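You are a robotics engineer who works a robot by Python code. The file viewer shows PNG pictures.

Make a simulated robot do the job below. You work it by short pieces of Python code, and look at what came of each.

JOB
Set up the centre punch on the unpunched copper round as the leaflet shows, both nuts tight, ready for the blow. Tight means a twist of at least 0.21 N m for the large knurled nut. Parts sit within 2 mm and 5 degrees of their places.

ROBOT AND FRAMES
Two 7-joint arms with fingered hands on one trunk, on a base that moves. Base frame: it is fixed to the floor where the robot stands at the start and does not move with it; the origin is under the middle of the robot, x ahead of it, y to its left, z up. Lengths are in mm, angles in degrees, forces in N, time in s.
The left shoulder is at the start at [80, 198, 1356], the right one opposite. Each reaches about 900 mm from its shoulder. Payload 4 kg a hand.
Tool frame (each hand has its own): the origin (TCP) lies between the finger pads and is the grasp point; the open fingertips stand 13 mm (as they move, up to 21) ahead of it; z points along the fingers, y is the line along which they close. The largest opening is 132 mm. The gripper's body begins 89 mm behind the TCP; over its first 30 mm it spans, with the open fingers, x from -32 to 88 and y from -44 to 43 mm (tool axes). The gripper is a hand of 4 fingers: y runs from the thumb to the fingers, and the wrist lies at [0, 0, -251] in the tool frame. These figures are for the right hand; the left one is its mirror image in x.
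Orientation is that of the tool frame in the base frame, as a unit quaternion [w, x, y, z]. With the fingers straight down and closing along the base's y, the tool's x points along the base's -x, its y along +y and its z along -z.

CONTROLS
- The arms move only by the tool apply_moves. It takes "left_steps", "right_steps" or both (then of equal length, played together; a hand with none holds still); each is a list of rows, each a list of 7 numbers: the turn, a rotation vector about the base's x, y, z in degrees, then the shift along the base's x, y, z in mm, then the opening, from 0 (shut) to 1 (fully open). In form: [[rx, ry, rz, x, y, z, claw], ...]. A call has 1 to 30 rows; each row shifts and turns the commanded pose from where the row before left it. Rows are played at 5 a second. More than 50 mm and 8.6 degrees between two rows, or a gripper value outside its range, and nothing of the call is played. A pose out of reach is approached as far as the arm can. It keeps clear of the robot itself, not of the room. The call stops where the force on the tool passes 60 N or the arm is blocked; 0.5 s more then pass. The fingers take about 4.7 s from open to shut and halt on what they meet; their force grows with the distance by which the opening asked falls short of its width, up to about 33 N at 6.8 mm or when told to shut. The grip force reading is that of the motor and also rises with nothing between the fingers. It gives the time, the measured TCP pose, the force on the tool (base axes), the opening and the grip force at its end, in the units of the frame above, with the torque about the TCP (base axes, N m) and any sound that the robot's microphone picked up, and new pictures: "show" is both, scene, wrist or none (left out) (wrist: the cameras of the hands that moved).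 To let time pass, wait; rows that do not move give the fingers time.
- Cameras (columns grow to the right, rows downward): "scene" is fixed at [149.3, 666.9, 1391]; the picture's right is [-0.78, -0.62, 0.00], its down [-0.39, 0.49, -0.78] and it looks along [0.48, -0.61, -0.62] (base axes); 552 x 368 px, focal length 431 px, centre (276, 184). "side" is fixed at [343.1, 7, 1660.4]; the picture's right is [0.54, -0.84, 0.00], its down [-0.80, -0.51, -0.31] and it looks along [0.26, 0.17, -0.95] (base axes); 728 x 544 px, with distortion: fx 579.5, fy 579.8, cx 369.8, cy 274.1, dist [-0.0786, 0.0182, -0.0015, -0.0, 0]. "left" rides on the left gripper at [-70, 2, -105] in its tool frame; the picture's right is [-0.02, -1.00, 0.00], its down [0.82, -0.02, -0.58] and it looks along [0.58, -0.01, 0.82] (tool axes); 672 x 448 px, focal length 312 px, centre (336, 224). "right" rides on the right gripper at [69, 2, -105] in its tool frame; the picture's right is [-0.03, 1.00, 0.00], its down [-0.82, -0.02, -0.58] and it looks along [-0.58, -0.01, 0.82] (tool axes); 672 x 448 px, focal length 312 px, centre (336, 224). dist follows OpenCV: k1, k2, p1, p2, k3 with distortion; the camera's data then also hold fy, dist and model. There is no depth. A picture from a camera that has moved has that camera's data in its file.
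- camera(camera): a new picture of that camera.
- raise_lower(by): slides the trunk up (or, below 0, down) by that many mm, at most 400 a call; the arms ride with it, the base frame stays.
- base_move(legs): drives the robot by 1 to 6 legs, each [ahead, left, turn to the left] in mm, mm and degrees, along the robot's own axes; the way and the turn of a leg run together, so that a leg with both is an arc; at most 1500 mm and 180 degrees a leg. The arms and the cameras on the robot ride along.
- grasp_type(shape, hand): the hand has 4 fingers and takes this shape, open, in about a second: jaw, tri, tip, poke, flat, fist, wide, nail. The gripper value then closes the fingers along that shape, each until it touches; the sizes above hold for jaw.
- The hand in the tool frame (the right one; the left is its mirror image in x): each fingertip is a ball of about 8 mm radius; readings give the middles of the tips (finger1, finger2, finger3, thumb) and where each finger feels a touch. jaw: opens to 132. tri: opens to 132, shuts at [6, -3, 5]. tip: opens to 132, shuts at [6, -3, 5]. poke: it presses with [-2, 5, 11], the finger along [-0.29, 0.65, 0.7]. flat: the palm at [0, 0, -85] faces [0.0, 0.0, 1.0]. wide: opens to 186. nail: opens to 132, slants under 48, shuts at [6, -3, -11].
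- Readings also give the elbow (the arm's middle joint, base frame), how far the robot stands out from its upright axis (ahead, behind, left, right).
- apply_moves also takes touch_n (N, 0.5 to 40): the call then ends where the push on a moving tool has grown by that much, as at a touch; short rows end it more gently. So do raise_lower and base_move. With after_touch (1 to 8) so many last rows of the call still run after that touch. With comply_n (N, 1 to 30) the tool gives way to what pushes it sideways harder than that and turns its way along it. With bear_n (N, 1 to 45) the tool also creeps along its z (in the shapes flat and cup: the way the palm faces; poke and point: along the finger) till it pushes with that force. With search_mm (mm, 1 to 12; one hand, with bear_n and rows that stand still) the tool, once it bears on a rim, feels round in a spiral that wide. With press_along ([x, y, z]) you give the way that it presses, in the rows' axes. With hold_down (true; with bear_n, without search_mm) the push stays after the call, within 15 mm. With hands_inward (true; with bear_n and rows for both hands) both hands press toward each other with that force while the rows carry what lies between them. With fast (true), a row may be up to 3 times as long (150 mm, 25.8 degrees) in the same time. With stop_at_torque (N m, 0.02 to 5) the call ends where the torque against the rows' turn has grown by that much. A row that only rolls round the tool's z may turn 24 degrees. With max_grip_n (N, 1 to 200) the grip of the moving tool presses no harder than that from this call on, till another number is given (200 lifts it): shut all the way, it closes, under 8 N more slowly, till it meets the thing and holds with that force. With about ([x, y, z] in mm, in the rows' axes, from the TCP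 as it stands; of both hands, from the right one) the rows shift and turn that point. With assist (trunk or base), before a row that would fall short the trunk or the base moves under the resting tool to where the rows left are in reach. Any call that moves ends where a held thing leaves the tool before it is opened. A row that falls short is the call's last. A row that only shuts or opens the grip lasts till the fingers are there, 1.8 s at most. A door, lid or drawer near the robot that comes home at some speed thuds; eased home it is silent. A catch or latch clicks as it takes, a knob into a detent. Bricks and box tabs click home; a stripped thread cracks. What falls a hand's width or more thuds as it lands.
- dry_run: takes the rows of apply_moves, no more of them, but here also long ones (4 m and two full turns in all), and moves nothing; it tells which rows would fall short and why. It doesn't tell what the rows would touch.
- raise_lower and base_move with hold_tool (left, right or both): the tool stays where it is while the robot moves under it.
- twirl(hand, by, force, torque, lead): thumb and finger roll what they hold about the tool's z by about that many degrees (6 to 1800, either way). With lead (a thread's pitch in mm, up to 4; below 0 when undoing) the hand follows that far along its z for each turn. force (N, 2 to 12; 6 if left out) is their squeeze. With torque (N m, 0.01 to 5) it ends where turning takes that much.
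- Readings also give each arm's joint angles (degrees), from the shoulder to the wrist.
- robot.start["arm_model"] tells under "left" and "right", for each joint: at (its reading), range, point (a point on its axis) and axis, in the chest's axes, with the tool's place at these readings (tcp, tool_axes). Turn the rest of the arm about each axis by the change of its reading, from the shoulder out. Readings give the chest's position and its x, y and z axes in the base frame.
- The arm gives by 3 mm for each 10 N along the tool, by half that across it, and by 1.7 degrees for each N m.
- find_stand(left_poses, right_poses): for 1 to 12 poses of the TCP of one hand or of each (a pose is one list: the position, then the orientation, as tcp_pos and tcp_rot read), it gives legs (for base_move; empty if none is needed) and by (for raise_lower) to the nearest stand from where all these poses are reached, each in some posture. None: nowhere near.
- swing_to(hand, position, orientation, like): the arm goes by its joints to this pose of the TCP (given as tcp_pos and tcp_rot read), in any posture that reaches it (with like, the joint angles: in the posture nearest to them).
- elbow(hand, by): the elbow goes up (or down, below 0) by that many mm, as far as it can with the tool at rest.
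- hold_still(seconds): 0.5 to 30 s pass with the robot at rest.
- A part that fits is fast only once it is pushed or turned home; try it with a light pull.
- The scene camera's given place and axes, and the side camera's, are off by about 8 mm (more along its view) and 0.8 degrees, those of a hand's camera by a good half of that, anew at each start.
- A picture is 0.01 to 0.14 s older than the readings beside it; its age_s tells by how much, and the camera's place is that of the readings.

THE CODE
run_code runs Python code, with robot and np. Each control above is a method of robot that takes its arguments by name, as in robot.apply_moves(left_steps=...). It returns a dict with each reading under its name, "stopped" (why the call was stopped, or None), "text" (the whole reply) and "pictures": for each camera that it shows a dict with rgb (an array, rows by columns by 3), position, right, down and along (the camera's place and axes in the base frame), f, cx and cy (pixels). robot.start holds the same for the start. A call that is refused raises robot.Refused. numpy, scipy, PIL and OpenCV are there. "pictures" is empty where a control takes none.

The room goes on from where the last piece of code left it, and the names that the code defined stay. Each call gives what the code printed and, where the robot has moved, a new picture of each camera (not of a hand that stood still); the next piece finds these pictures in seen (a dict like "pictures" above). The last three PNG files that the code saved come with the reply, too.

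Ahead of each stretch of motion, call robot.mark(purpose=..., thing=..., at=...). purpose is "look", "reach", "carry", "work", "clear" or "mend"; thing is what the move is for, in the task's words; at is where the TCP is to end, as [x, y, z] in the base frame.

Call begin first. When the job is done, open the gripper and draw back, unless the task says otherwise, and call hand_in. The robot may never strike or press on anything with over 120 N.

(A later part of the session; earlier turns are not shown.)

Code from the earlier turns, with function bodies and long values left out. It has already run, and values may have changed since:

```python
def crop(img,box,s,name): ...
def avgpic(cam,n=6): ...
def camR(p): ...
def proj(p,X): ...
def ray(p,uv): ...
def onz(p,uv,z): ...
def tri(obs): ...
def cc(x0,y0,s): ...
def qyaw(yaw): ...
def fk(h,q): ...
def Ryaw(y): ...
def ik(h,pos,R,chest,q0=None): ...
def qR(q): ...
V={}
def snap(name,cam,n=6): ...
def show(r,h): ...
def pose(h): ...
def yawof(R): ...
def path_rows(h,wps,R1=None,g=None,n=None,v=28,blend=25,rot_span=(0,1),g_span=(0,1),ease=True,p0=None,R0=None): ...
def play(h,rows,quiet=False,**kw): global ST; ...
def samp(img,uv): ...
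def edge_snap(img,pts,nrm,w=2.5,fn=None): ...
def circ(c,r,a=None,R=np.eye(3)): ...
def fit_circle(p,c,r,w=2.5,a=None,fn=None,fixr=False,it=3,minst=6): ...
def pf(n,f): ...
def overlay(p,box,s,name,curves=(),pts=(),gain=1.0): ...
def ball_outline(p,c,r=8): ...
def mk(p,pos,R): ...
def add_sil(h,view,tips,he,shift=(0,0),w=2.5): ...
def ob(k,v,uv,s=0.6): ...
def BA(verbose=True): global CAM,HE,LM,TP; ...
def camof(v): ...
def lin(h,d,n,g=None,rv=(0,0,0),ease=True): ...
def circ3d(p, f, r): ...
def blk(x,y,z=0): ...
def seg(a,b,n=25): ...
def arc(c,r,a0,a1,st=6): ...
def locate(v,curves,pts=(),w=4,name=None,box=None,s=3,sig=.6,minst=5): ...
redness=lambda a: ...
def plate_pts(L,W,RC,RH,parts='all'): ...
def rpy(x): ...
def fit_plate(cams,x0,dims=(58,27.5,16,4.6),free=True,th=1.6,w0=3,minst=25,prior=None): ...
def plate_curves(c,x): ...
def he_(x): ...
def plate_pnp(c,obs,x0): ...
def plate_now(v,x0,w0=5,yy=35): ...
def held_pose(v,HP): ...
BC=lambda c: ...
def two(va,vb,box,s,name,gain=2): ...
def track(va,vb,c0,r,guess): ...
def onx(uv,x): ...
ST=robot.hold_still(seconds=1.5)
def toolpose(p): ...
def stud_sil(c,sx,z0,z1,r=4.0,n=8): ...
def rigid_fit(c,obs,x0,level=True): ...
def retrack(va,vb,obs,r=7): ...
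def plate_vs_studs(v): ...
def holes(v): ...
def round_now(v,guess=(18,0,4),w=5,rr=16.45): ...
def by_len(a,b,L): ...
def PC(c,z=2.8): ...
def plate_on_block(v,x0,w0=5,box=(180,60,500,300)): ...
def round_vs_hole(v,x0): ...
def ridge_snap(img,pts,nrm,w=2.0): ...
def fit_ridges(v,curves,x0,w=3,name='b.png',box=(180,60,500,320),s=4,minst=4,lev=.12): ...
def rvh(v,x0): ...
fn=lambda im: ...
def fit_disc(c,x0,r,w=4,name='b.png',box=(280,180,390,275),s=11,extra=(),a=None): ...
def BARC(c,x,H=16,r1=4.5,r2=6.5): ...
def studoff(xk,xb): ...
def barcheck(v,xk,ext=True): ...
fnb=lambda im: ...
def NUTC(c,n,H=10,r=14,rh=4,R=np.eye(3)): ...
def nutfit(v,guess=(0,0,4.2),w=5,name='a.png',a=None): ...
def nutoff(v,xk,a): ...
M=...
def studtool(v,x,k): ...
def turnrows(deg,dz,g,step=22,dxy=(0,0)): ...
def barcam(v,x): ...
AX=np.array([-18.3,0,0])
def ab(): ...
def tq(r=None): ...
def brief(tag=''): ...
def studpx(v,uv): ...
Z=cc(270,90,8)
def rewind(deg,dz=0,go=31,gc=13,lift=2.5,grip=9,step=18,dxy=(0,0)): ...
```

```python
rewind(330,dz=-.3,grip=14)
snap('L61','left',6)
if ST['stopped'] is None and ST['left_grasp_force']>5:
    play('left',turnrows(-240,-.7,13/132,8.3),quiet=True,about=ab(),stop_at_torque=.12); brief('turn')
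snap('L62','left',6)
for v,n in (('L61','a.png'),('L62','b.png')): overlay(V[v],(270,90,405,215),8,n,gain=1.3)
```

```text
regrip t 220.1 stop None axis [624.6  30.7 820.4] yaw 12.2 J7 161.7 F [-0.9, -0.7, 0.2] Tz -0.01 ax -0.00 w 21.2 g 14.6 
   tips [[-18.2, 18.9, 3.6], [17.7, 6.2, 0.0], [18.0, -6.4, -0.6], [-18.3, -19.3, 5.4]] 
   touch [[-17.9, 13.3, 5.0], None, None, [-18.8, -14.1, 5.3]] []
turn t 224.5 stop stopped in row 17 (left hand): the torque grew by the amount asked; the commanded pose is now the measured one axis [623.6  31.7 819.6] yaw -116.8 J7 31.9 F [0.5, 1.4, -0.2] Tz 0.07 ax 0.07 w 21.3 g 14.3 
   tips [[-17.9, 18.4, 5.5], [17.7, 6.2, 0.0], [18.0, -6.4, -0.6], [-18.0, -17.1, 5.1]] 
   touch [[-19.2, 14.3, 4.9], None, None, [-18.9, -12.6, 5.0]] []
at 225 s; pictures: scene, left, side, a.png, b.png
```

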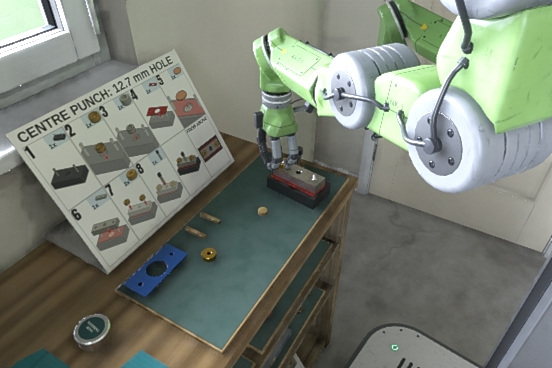

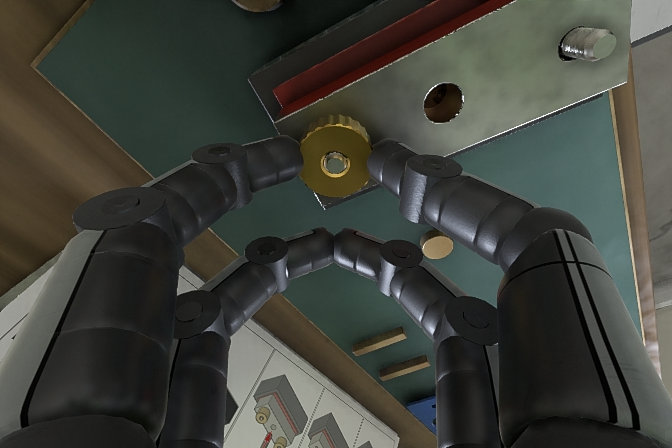

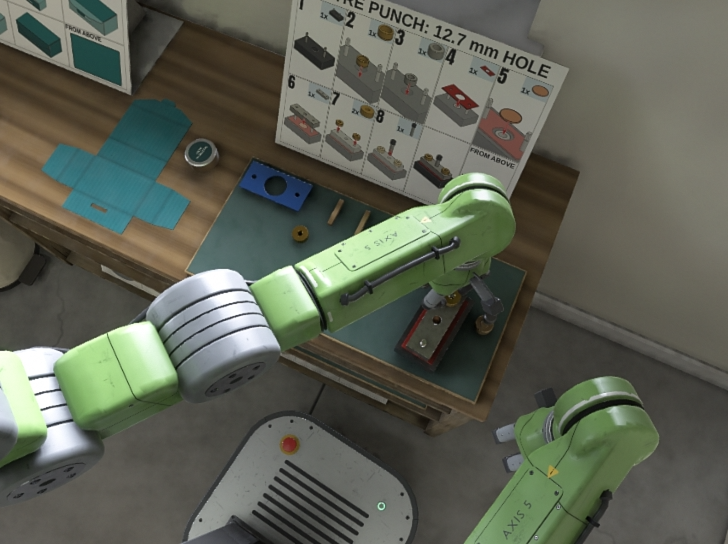

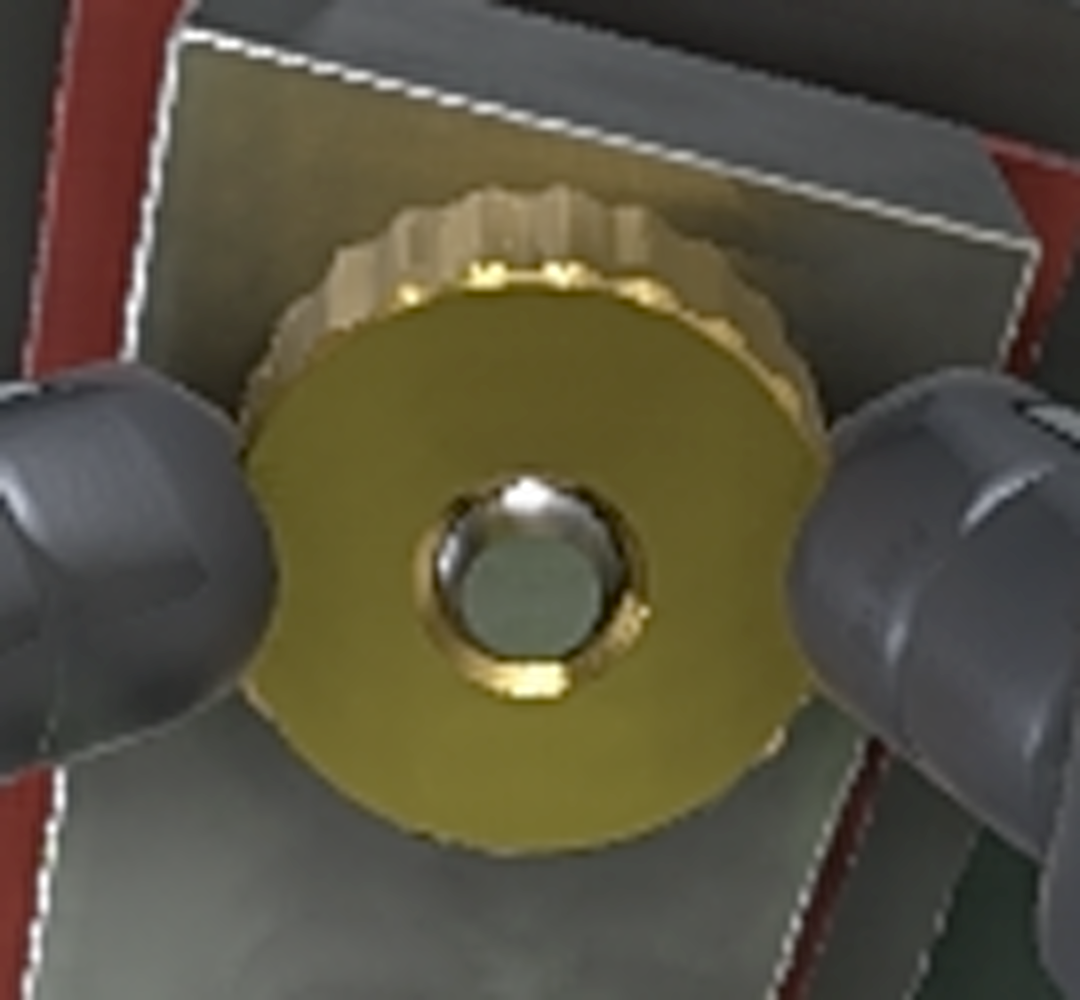

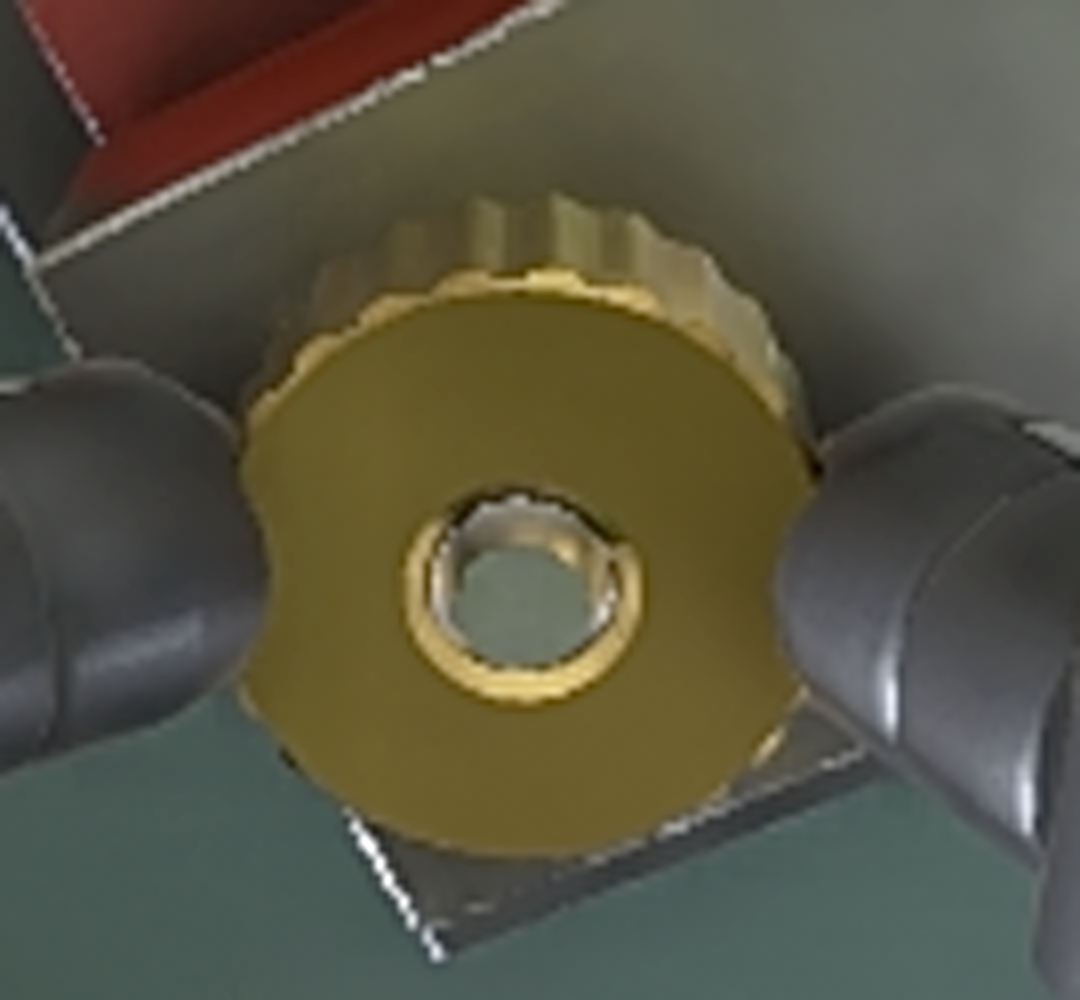

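```python
g=9/132
rows=[[0,0,0,0,0,-.15,g]]*2+[[0,0,-2.5,0,0,0,g]]*24
play('left',rows,quiet=True,about=ab(),stop_at_torque=.25,max_grip_n=27); brief('tighten')
snap('L63','left',6); overlay(V['L63'],(270,90,405,215),8,'b.png',gain=1.3)
```

```text
tighten t 230.2 stop stopped in row 16 (left hand): the torque grew by the amount asked; the commanded pose is now the measured one axis [625.9  32.  819.5] yaw -148.4 J7 1.2 F [1.6, 1.2, 0.6] Tz 0.30 ax 0.30 w 20.2 g 27.3 
   tips [[-17.9, 18.4, 5.5], [17.5, 5.1, 0.8], [17.5, -4.2, -0.3], [-19.9, -18.7, 3.4]] 
   touch [[-19.2, 14.2, 5.3], None, None, [-18.1, -13.2, 4.0]] []
at 230 s; pictures: scene, left, side, b.png
```

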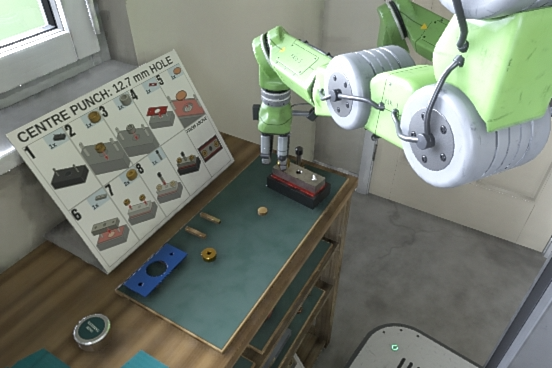

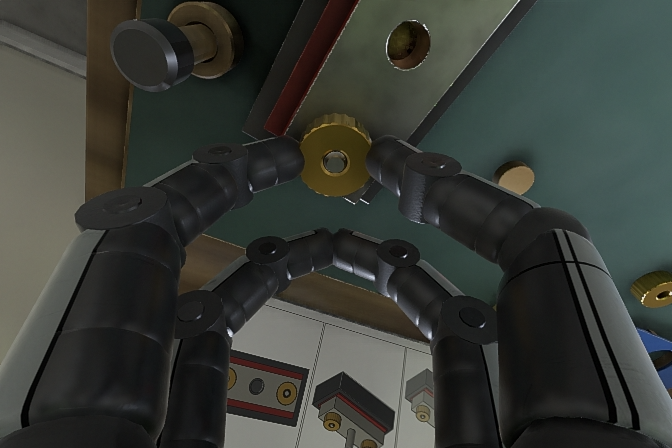

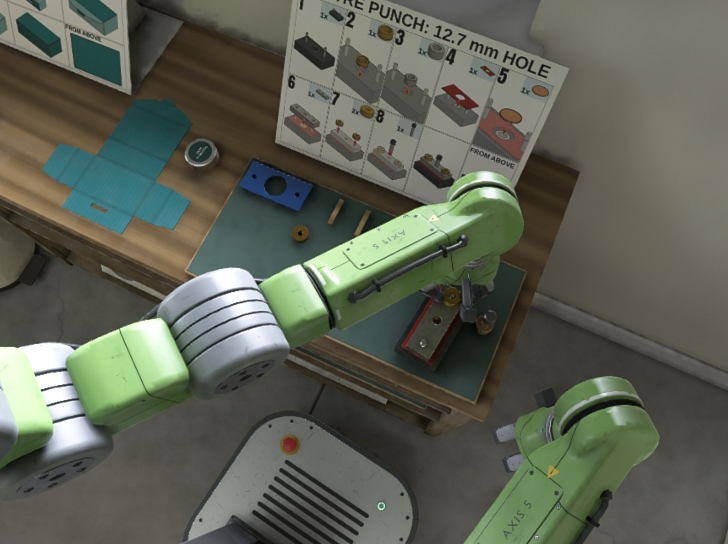

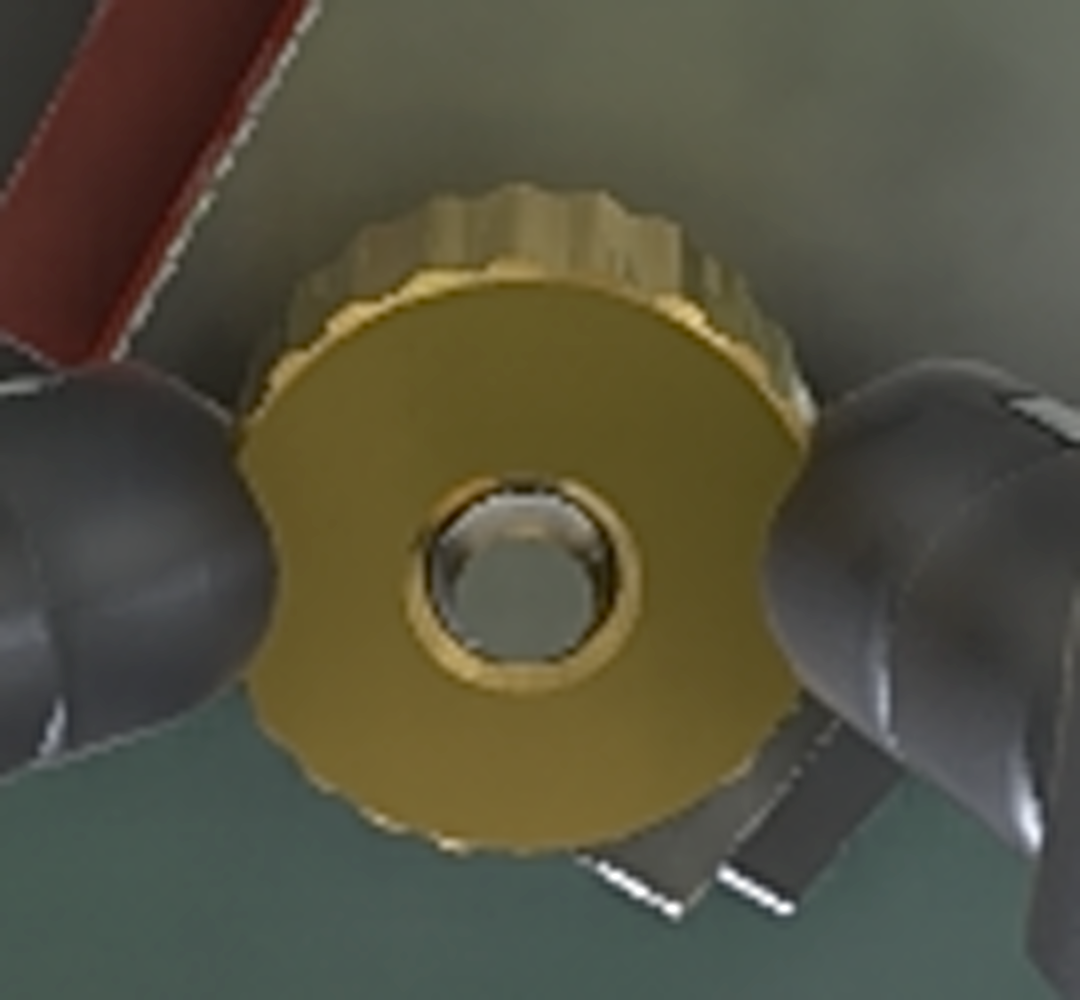

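```python
c47=camof('L47'); print('blue corner',onz(c47,(163,124),757))
robot.mark(purpose='clear',thing='first knurled nut',at=[float(v) for v in pose('left')[0]+[0,0,2]])
play('left',[[0,0,0,0,0,0,18/132],[0,0,0,0,0,.3,26/132],[0,0,0,0,0,.7,33/132],[0,0,0,0,0,1,33/132]],quiet=True); brief('open')
assert not ST.get('left_touch')
NB=np.array([599.3,301.4-1.8]); tgt=np.r_[NB,793]-Ryaw(-15)@AX
robot.mark(purpose='reach',thing='second knurled nut',at=[float(tgt[0]),float(tgt[1]),764.])
p0,R0=pose('left')
rows=path_rows('left',[p0+[0,2,32],tgt+[8,-45,35],tgt+[0,-1,0]],Ryaw(-15),g=33/132,n=22,blend=22,rot_span=(.02,.97))
print(np.abs(np.array(rows)[:,2]).max())
play('left',rows)
snap('L64','left',8); c=camof('L64'); t,R=toolpose(V['L64'])
ft=fit_circle(c,[599.3,301.4,759.5],13.8,w=7,a=np.arange(95,266,5.)-15,fn=fnb); pf('top',ft); nb=circ3d(c,ft,13.8); print('by size',nb,'in tool',R.T@(nb-t),'by height',R.T@(ft['c']-t))
overlay(c,(260,70,410,210),7,'a.png',NUTC(c,nb+[0,0,.5],12),ft['e'],gain=1.3)
snap('R30','right',8); crop(V['R30']['rgb'],(280,290,480,448),6,'c.png')
```

```text
blue corner [631.22 329.11 757.  ]
open t 232.1 stop None axis [624.3  29.1 820.9] yaw -149.0 J7 0.8 F [-0.5, -0.5, -0.3] Tz -0.01 ax -0.01 w 33.4 g 0.0 
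   tips [[-17.4, 24.9, 5.5], [18.1, 24.4, 4.4], [18.1, -24.0, 5.1], [-18.6, -24.2, 5.2]] 
   touch None []
7.838451383688327
stopped None
  clock: 237.1
  left_tcp_pos: [580.5, 303.8, 793.1]
  left_tcp_rot: [-0.001, 0.127, 0.992, -0.001]
  left_ft_force: [0.0, 0.5, 0.1]
  left_torque: [0.01, 0.0, -0.01]
  left_gripper_width: 33.5
  left_grasp_force: 0.0
  left_fingertips: [[-17.8, 24.7, 4.5], [18.7, 25.2, 5.4], [18.3, -24.9, 5.0], [-18.6, -24.2, 5.2]]
  left_joint angles: [7.6, -35.7, 92.9, 21.9, 28.5, -94.6, 96.3]
  left joints allow a turn about the tool's z of: [280.0, -70.0]
  chest position: [149.7, 61.3, 1335.2]
top [599.67 301.23 759.5 ] r 13.84 rms 0.06 n 35 [332.52 128.39]
by size [599.78 301.2  759.86] in tool [-20.4    1.59  33.27] by height [-20.29   1.59  33.63]
at 237 s; pictures: scene, left, side, a.png, c.png
```

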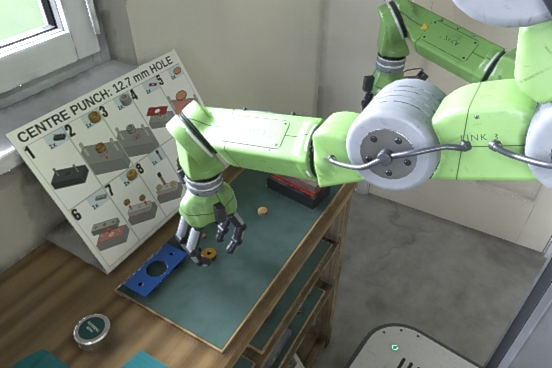

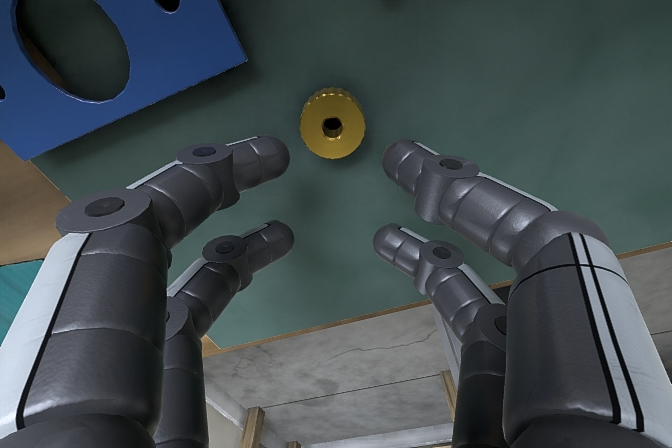

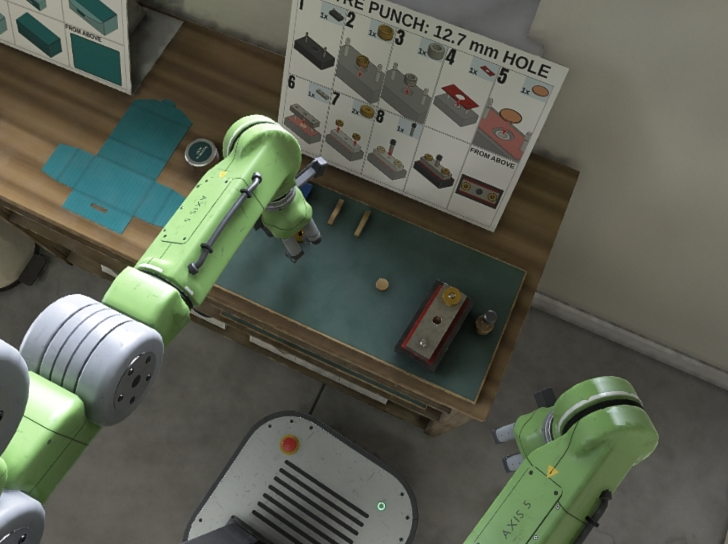

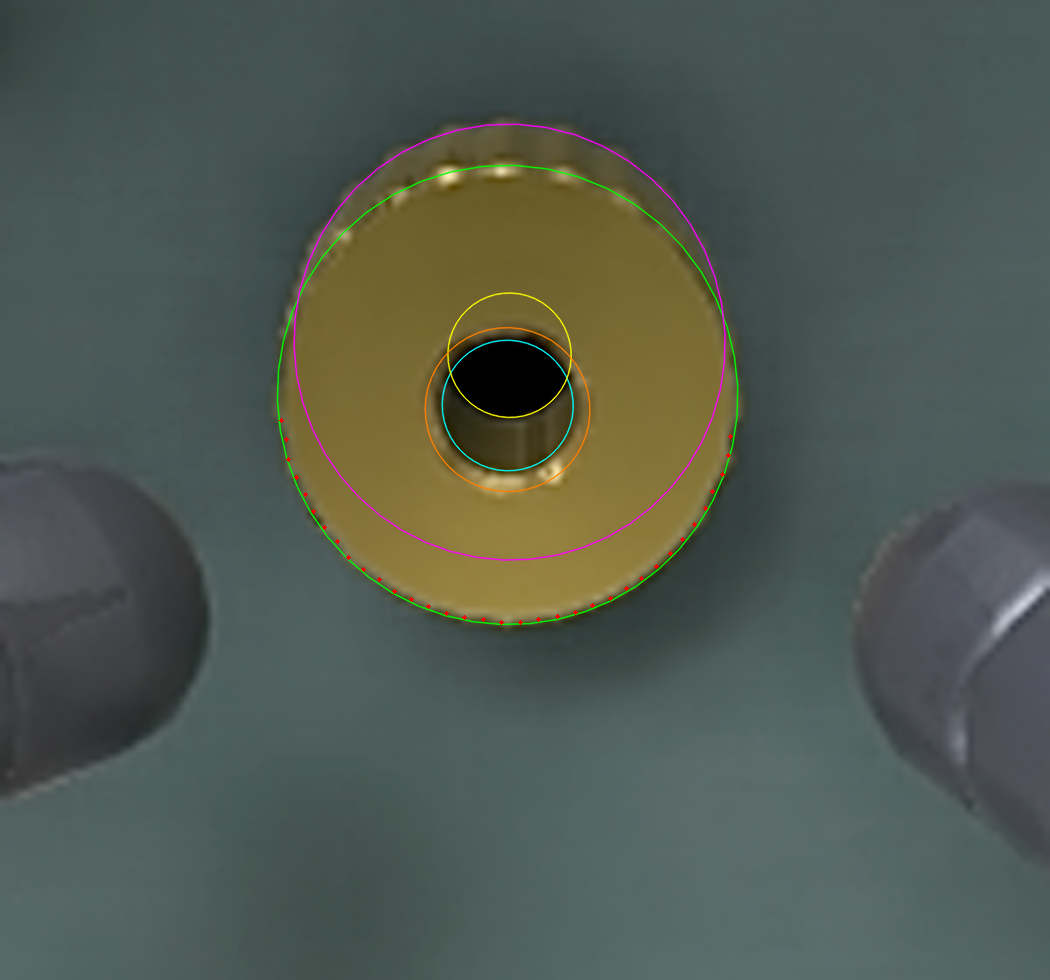

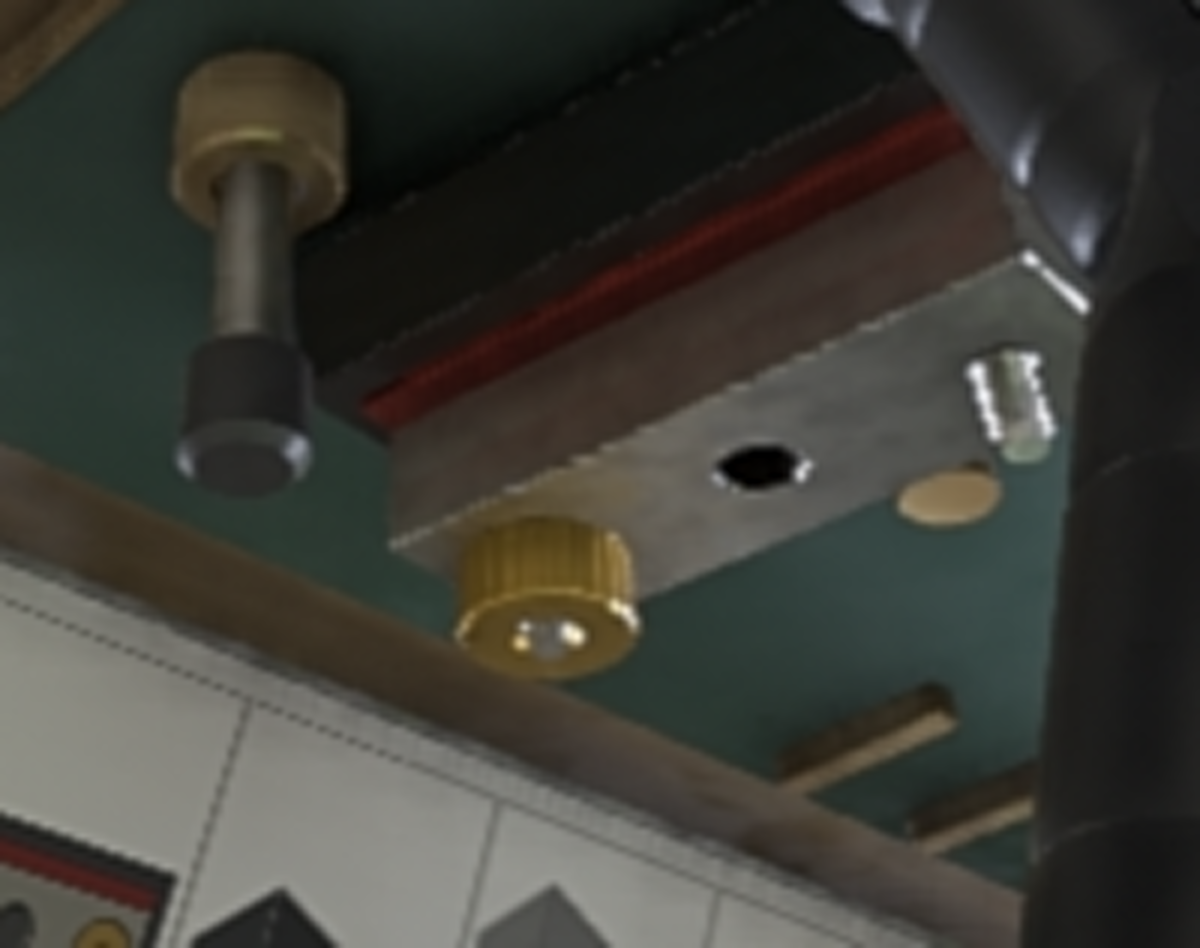

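```python
d=R@[-1.9,1.4,0]; print(d)
rows=lin('left',(d[0]*.85,d[1]*.85,-24.5),5,g=31/132)+[[0,0,0,0,0,-k,31/132] for k in (1.8,1.4,1.1,1,1)]
play('left',rows,quiet=True,touch_n=1.3); brief('down')
snap('L65','left',6)
AN=np.r_[np.arange(-55,56,4.)]
def nutfit2(v,guess,name='a.png',w=6,a=np.arange(-60,61,4.)):
    pt=mk(V[v],*HE['left']); g=np.array(guess,float)
    f=fit_circle(pt,g+[0,0,.5],13.8,w=w,a=a,fn=fnb,fixr=True); n=f['c']-[0,0,.5]; print(v,'nut top in tool',n,'rms %.2f n %d'%(f['rms'],f['n']))
    if name: overlay(pt,(270,90,405,215),8,name,NUTC(pt,n,12,R=np.diag([1,-1,-1.])),f['e'],gain=1.3)
    return n
n65=nutfit2('L65',(-18.5,0,3.7))
if abs(n65[0]+18.5)<1.6 and abs(n65[1])<2.2:
    play('left',[[0,0,0,0,0,0,g/132] for g in (27,23,19,15,13)],quiet=True,max_grip_n=9); brief('grip')
    snap('L66','left',6); n66=nutfit2('L66',n65,'b.png')
```

```text
[ 2.19  0.88 -0.01]
down t 240.1 stop stopped in row 10 (left hand): the force on the tool changed by as much as was asked; the commanded pose now lies on the row's line, as far along as the tool got axis [602.3 299.6 764.7] yaw -14.6 J7 94.4 F [-0.7, -0.3, -0.1] Tz 0.02 ax 0.03 w 33.0 g 0.0 
   tips [[-17.8, 24.7, 4.5], [16.9, 23.8, 5.1], [18.6, -24.0, 5.2], [-18.6, -24.2, 5.2]] 
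   touch None []
L65 nut top in tool [-16.73  -0.85   3.7 ] rms 0.02 n 31
at 240 s; pictures: scene, left, side, a.png
```

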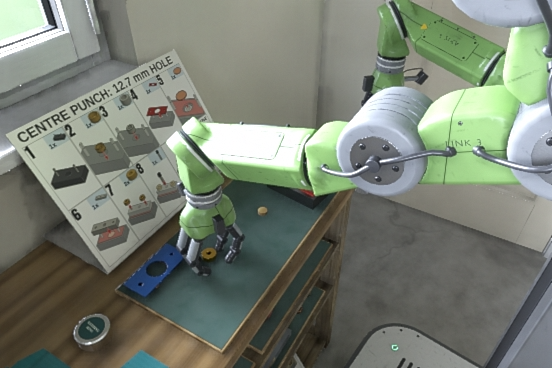

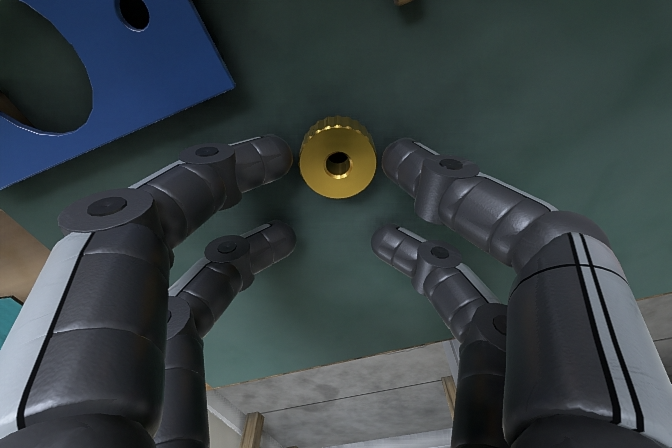

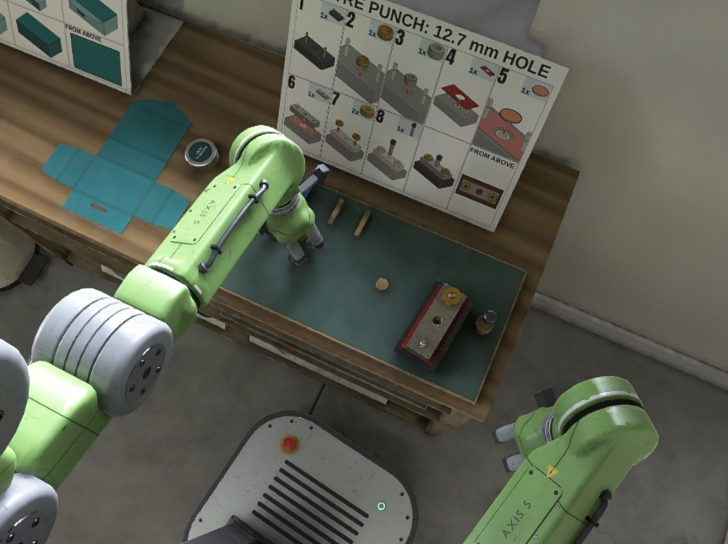

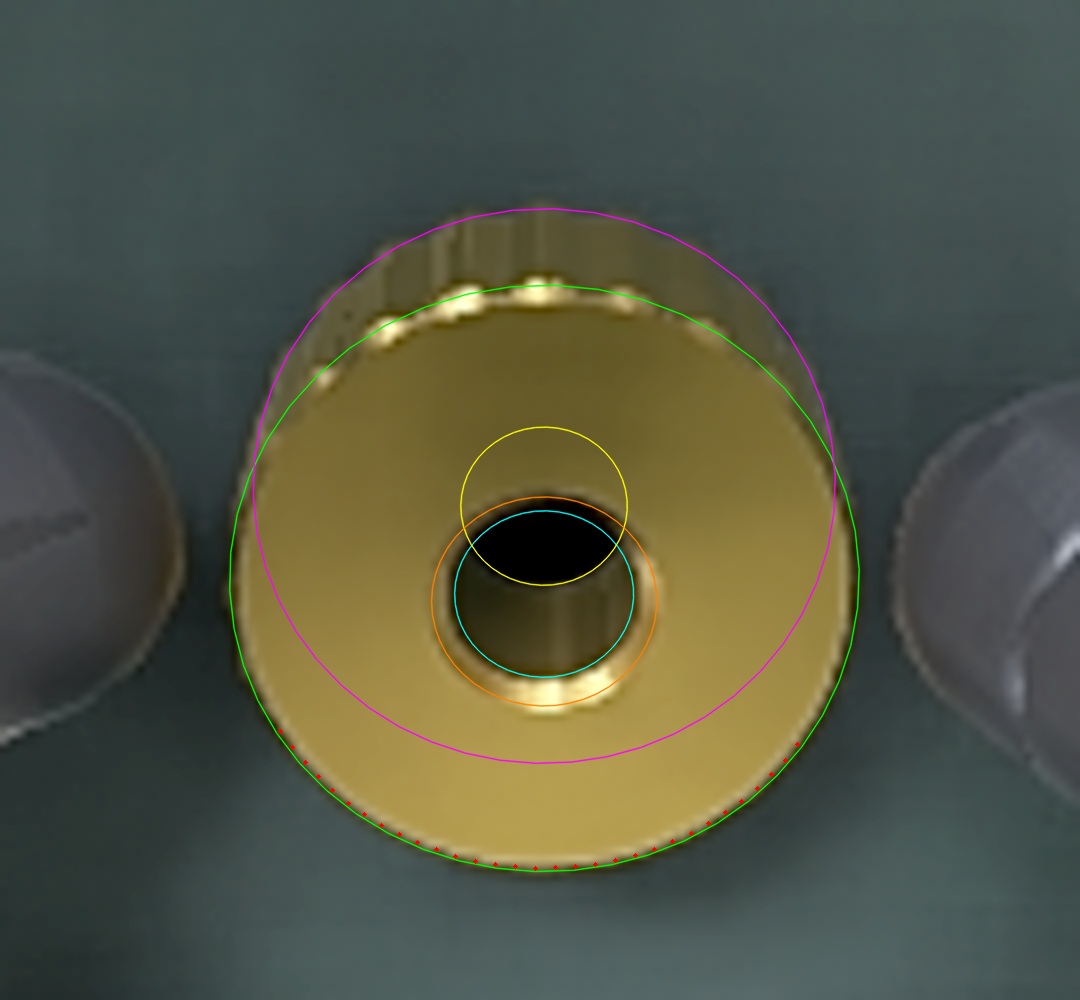

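```python
d=R@[1.25,-.5,0]
play('left',[[0,0,0,float(d[0]),float(d[1]),0,29/132]]+[[0,0,0,0,0,0,g/132] for g in (27,23,19,15,13)],quiet=True,max_grip_n=9); brief('grip')
snap('L66','left',6); n66=nutfit2('L66',(-18,0,3.7),'b.png')
```

```text
grip t 241.6 stop None axis [599.  302.5 764.7] yaw -14.6 J7 94.3 F [0.3, -0.1, 0.5] Tz -0.02 ax -0.02 w 22.8 g 9.0 
   tips [[-17.9, 19.3, 4.4], [18.4, 7.5, 1.3], [18.4, -7.8, -0.2], [-19.4, -20.2, 5.2]] 
   touch [[-18.6, 13.0, 4.9], None, None, [-18.7, -13.8, 4.8]] []
L66 nut top in tool [-18.64  -0.85   3.7 ] rms 0.03 n 31
at 242 s; pictures: scene, left, side, b.png
```

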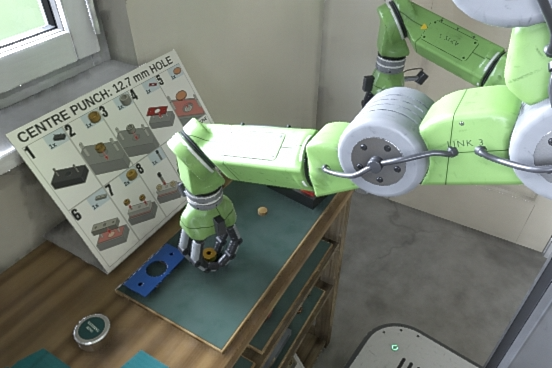

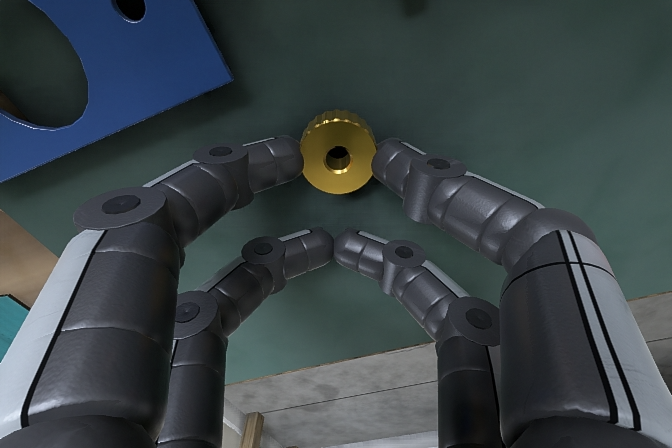

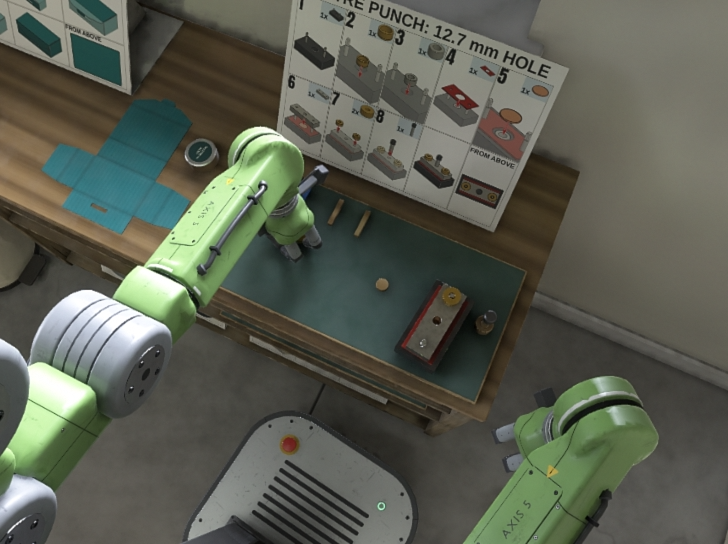

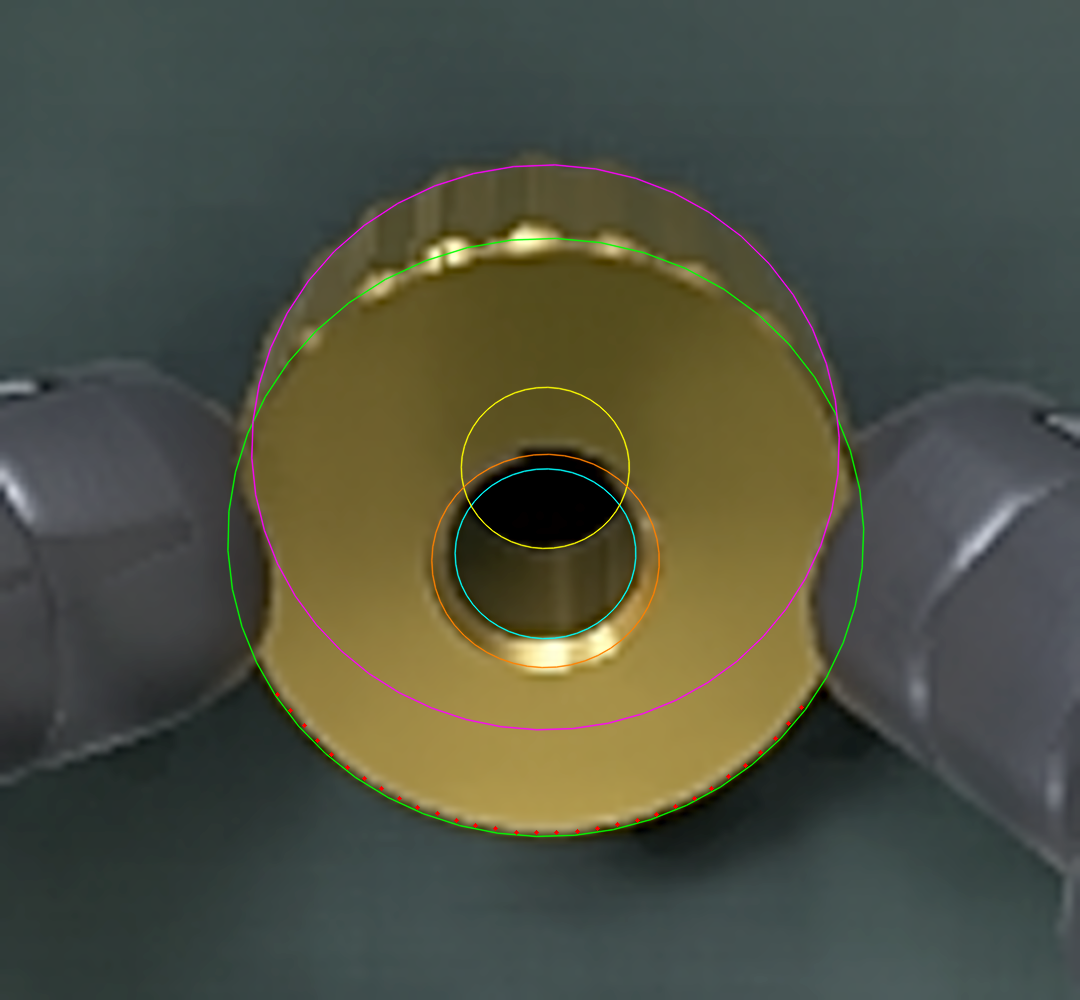

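```python
SN=np.array([540.0,29.9]); NT=n66.copy()
tgt=np.r_[SN,841.5]-Ryaw(4)@(NT*[1,1,0])
robot.mark(purpose='carry',thing='second knurled nut',at=[float(tgt[0]),float(tgt[1]),824.5])
p0,R0=pose('left')
rows=path_rows('left',[p0+[-2,-6,40],tgt+[14,60,14],tgt+[.5,.5,0]],Ryaw(4),n=19,blend=30)
print(robot.dry_run(left_steps=rows+[[0,0,0,0,0,-20,.1]])['text'])
play('left',rows,quiet=True); brief('over stud')
snap('L67','left',8); n67=nutfit2('L67',NT,'a.png'); c=camof('L67'); XB=np.array([581.8,30.95,803.5,0,0,.3])
overlay(c,(230,0,450,230),5,'b.png',BARC(c,XB,20)[:1]+BARC(c,XB,20)[3:4]+[proj(c,circ(rpy(XB[3:])@M['sn']+XB[:3],2.9))],gain=1.5)
snap('R31','right',8); crop(V['R31']['rgb'],(380,320,500,420),9,'c.png')
```

```text
every row is in reach
left fingertips at the last pose, as now bent (base frame): [[540.0, 49.0, 816.0], [505.0, 34.0, 820.0], [506.0, 20.0, 821.0], [543.0, 10.0, 816.0]]
over stud t 245.9 stop None axis [541.6  28.4 841.2] yaw 3.9 J7 165.8 F [-0.2, -0.9, 0.0] Tz 0.02 ax 0.04 w 22.7 g 9.1 
   tips [[-17.9, 19.3, 4.4], [18.4, 7.5, 1.3], [18.4, -7.8, -0.2], [-19.4, -20.2, 5.2]] 
   touch [[-17.3, 12.7, 4.3], None, None, [-19.8, -13.7, 5.3]] []
L67 nut top in tool [-18.88  -0.7    3.7 ] rms 0.12 n 30
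at 246 s; pictures: scene, left, side, a.png, b.png, c.png
```

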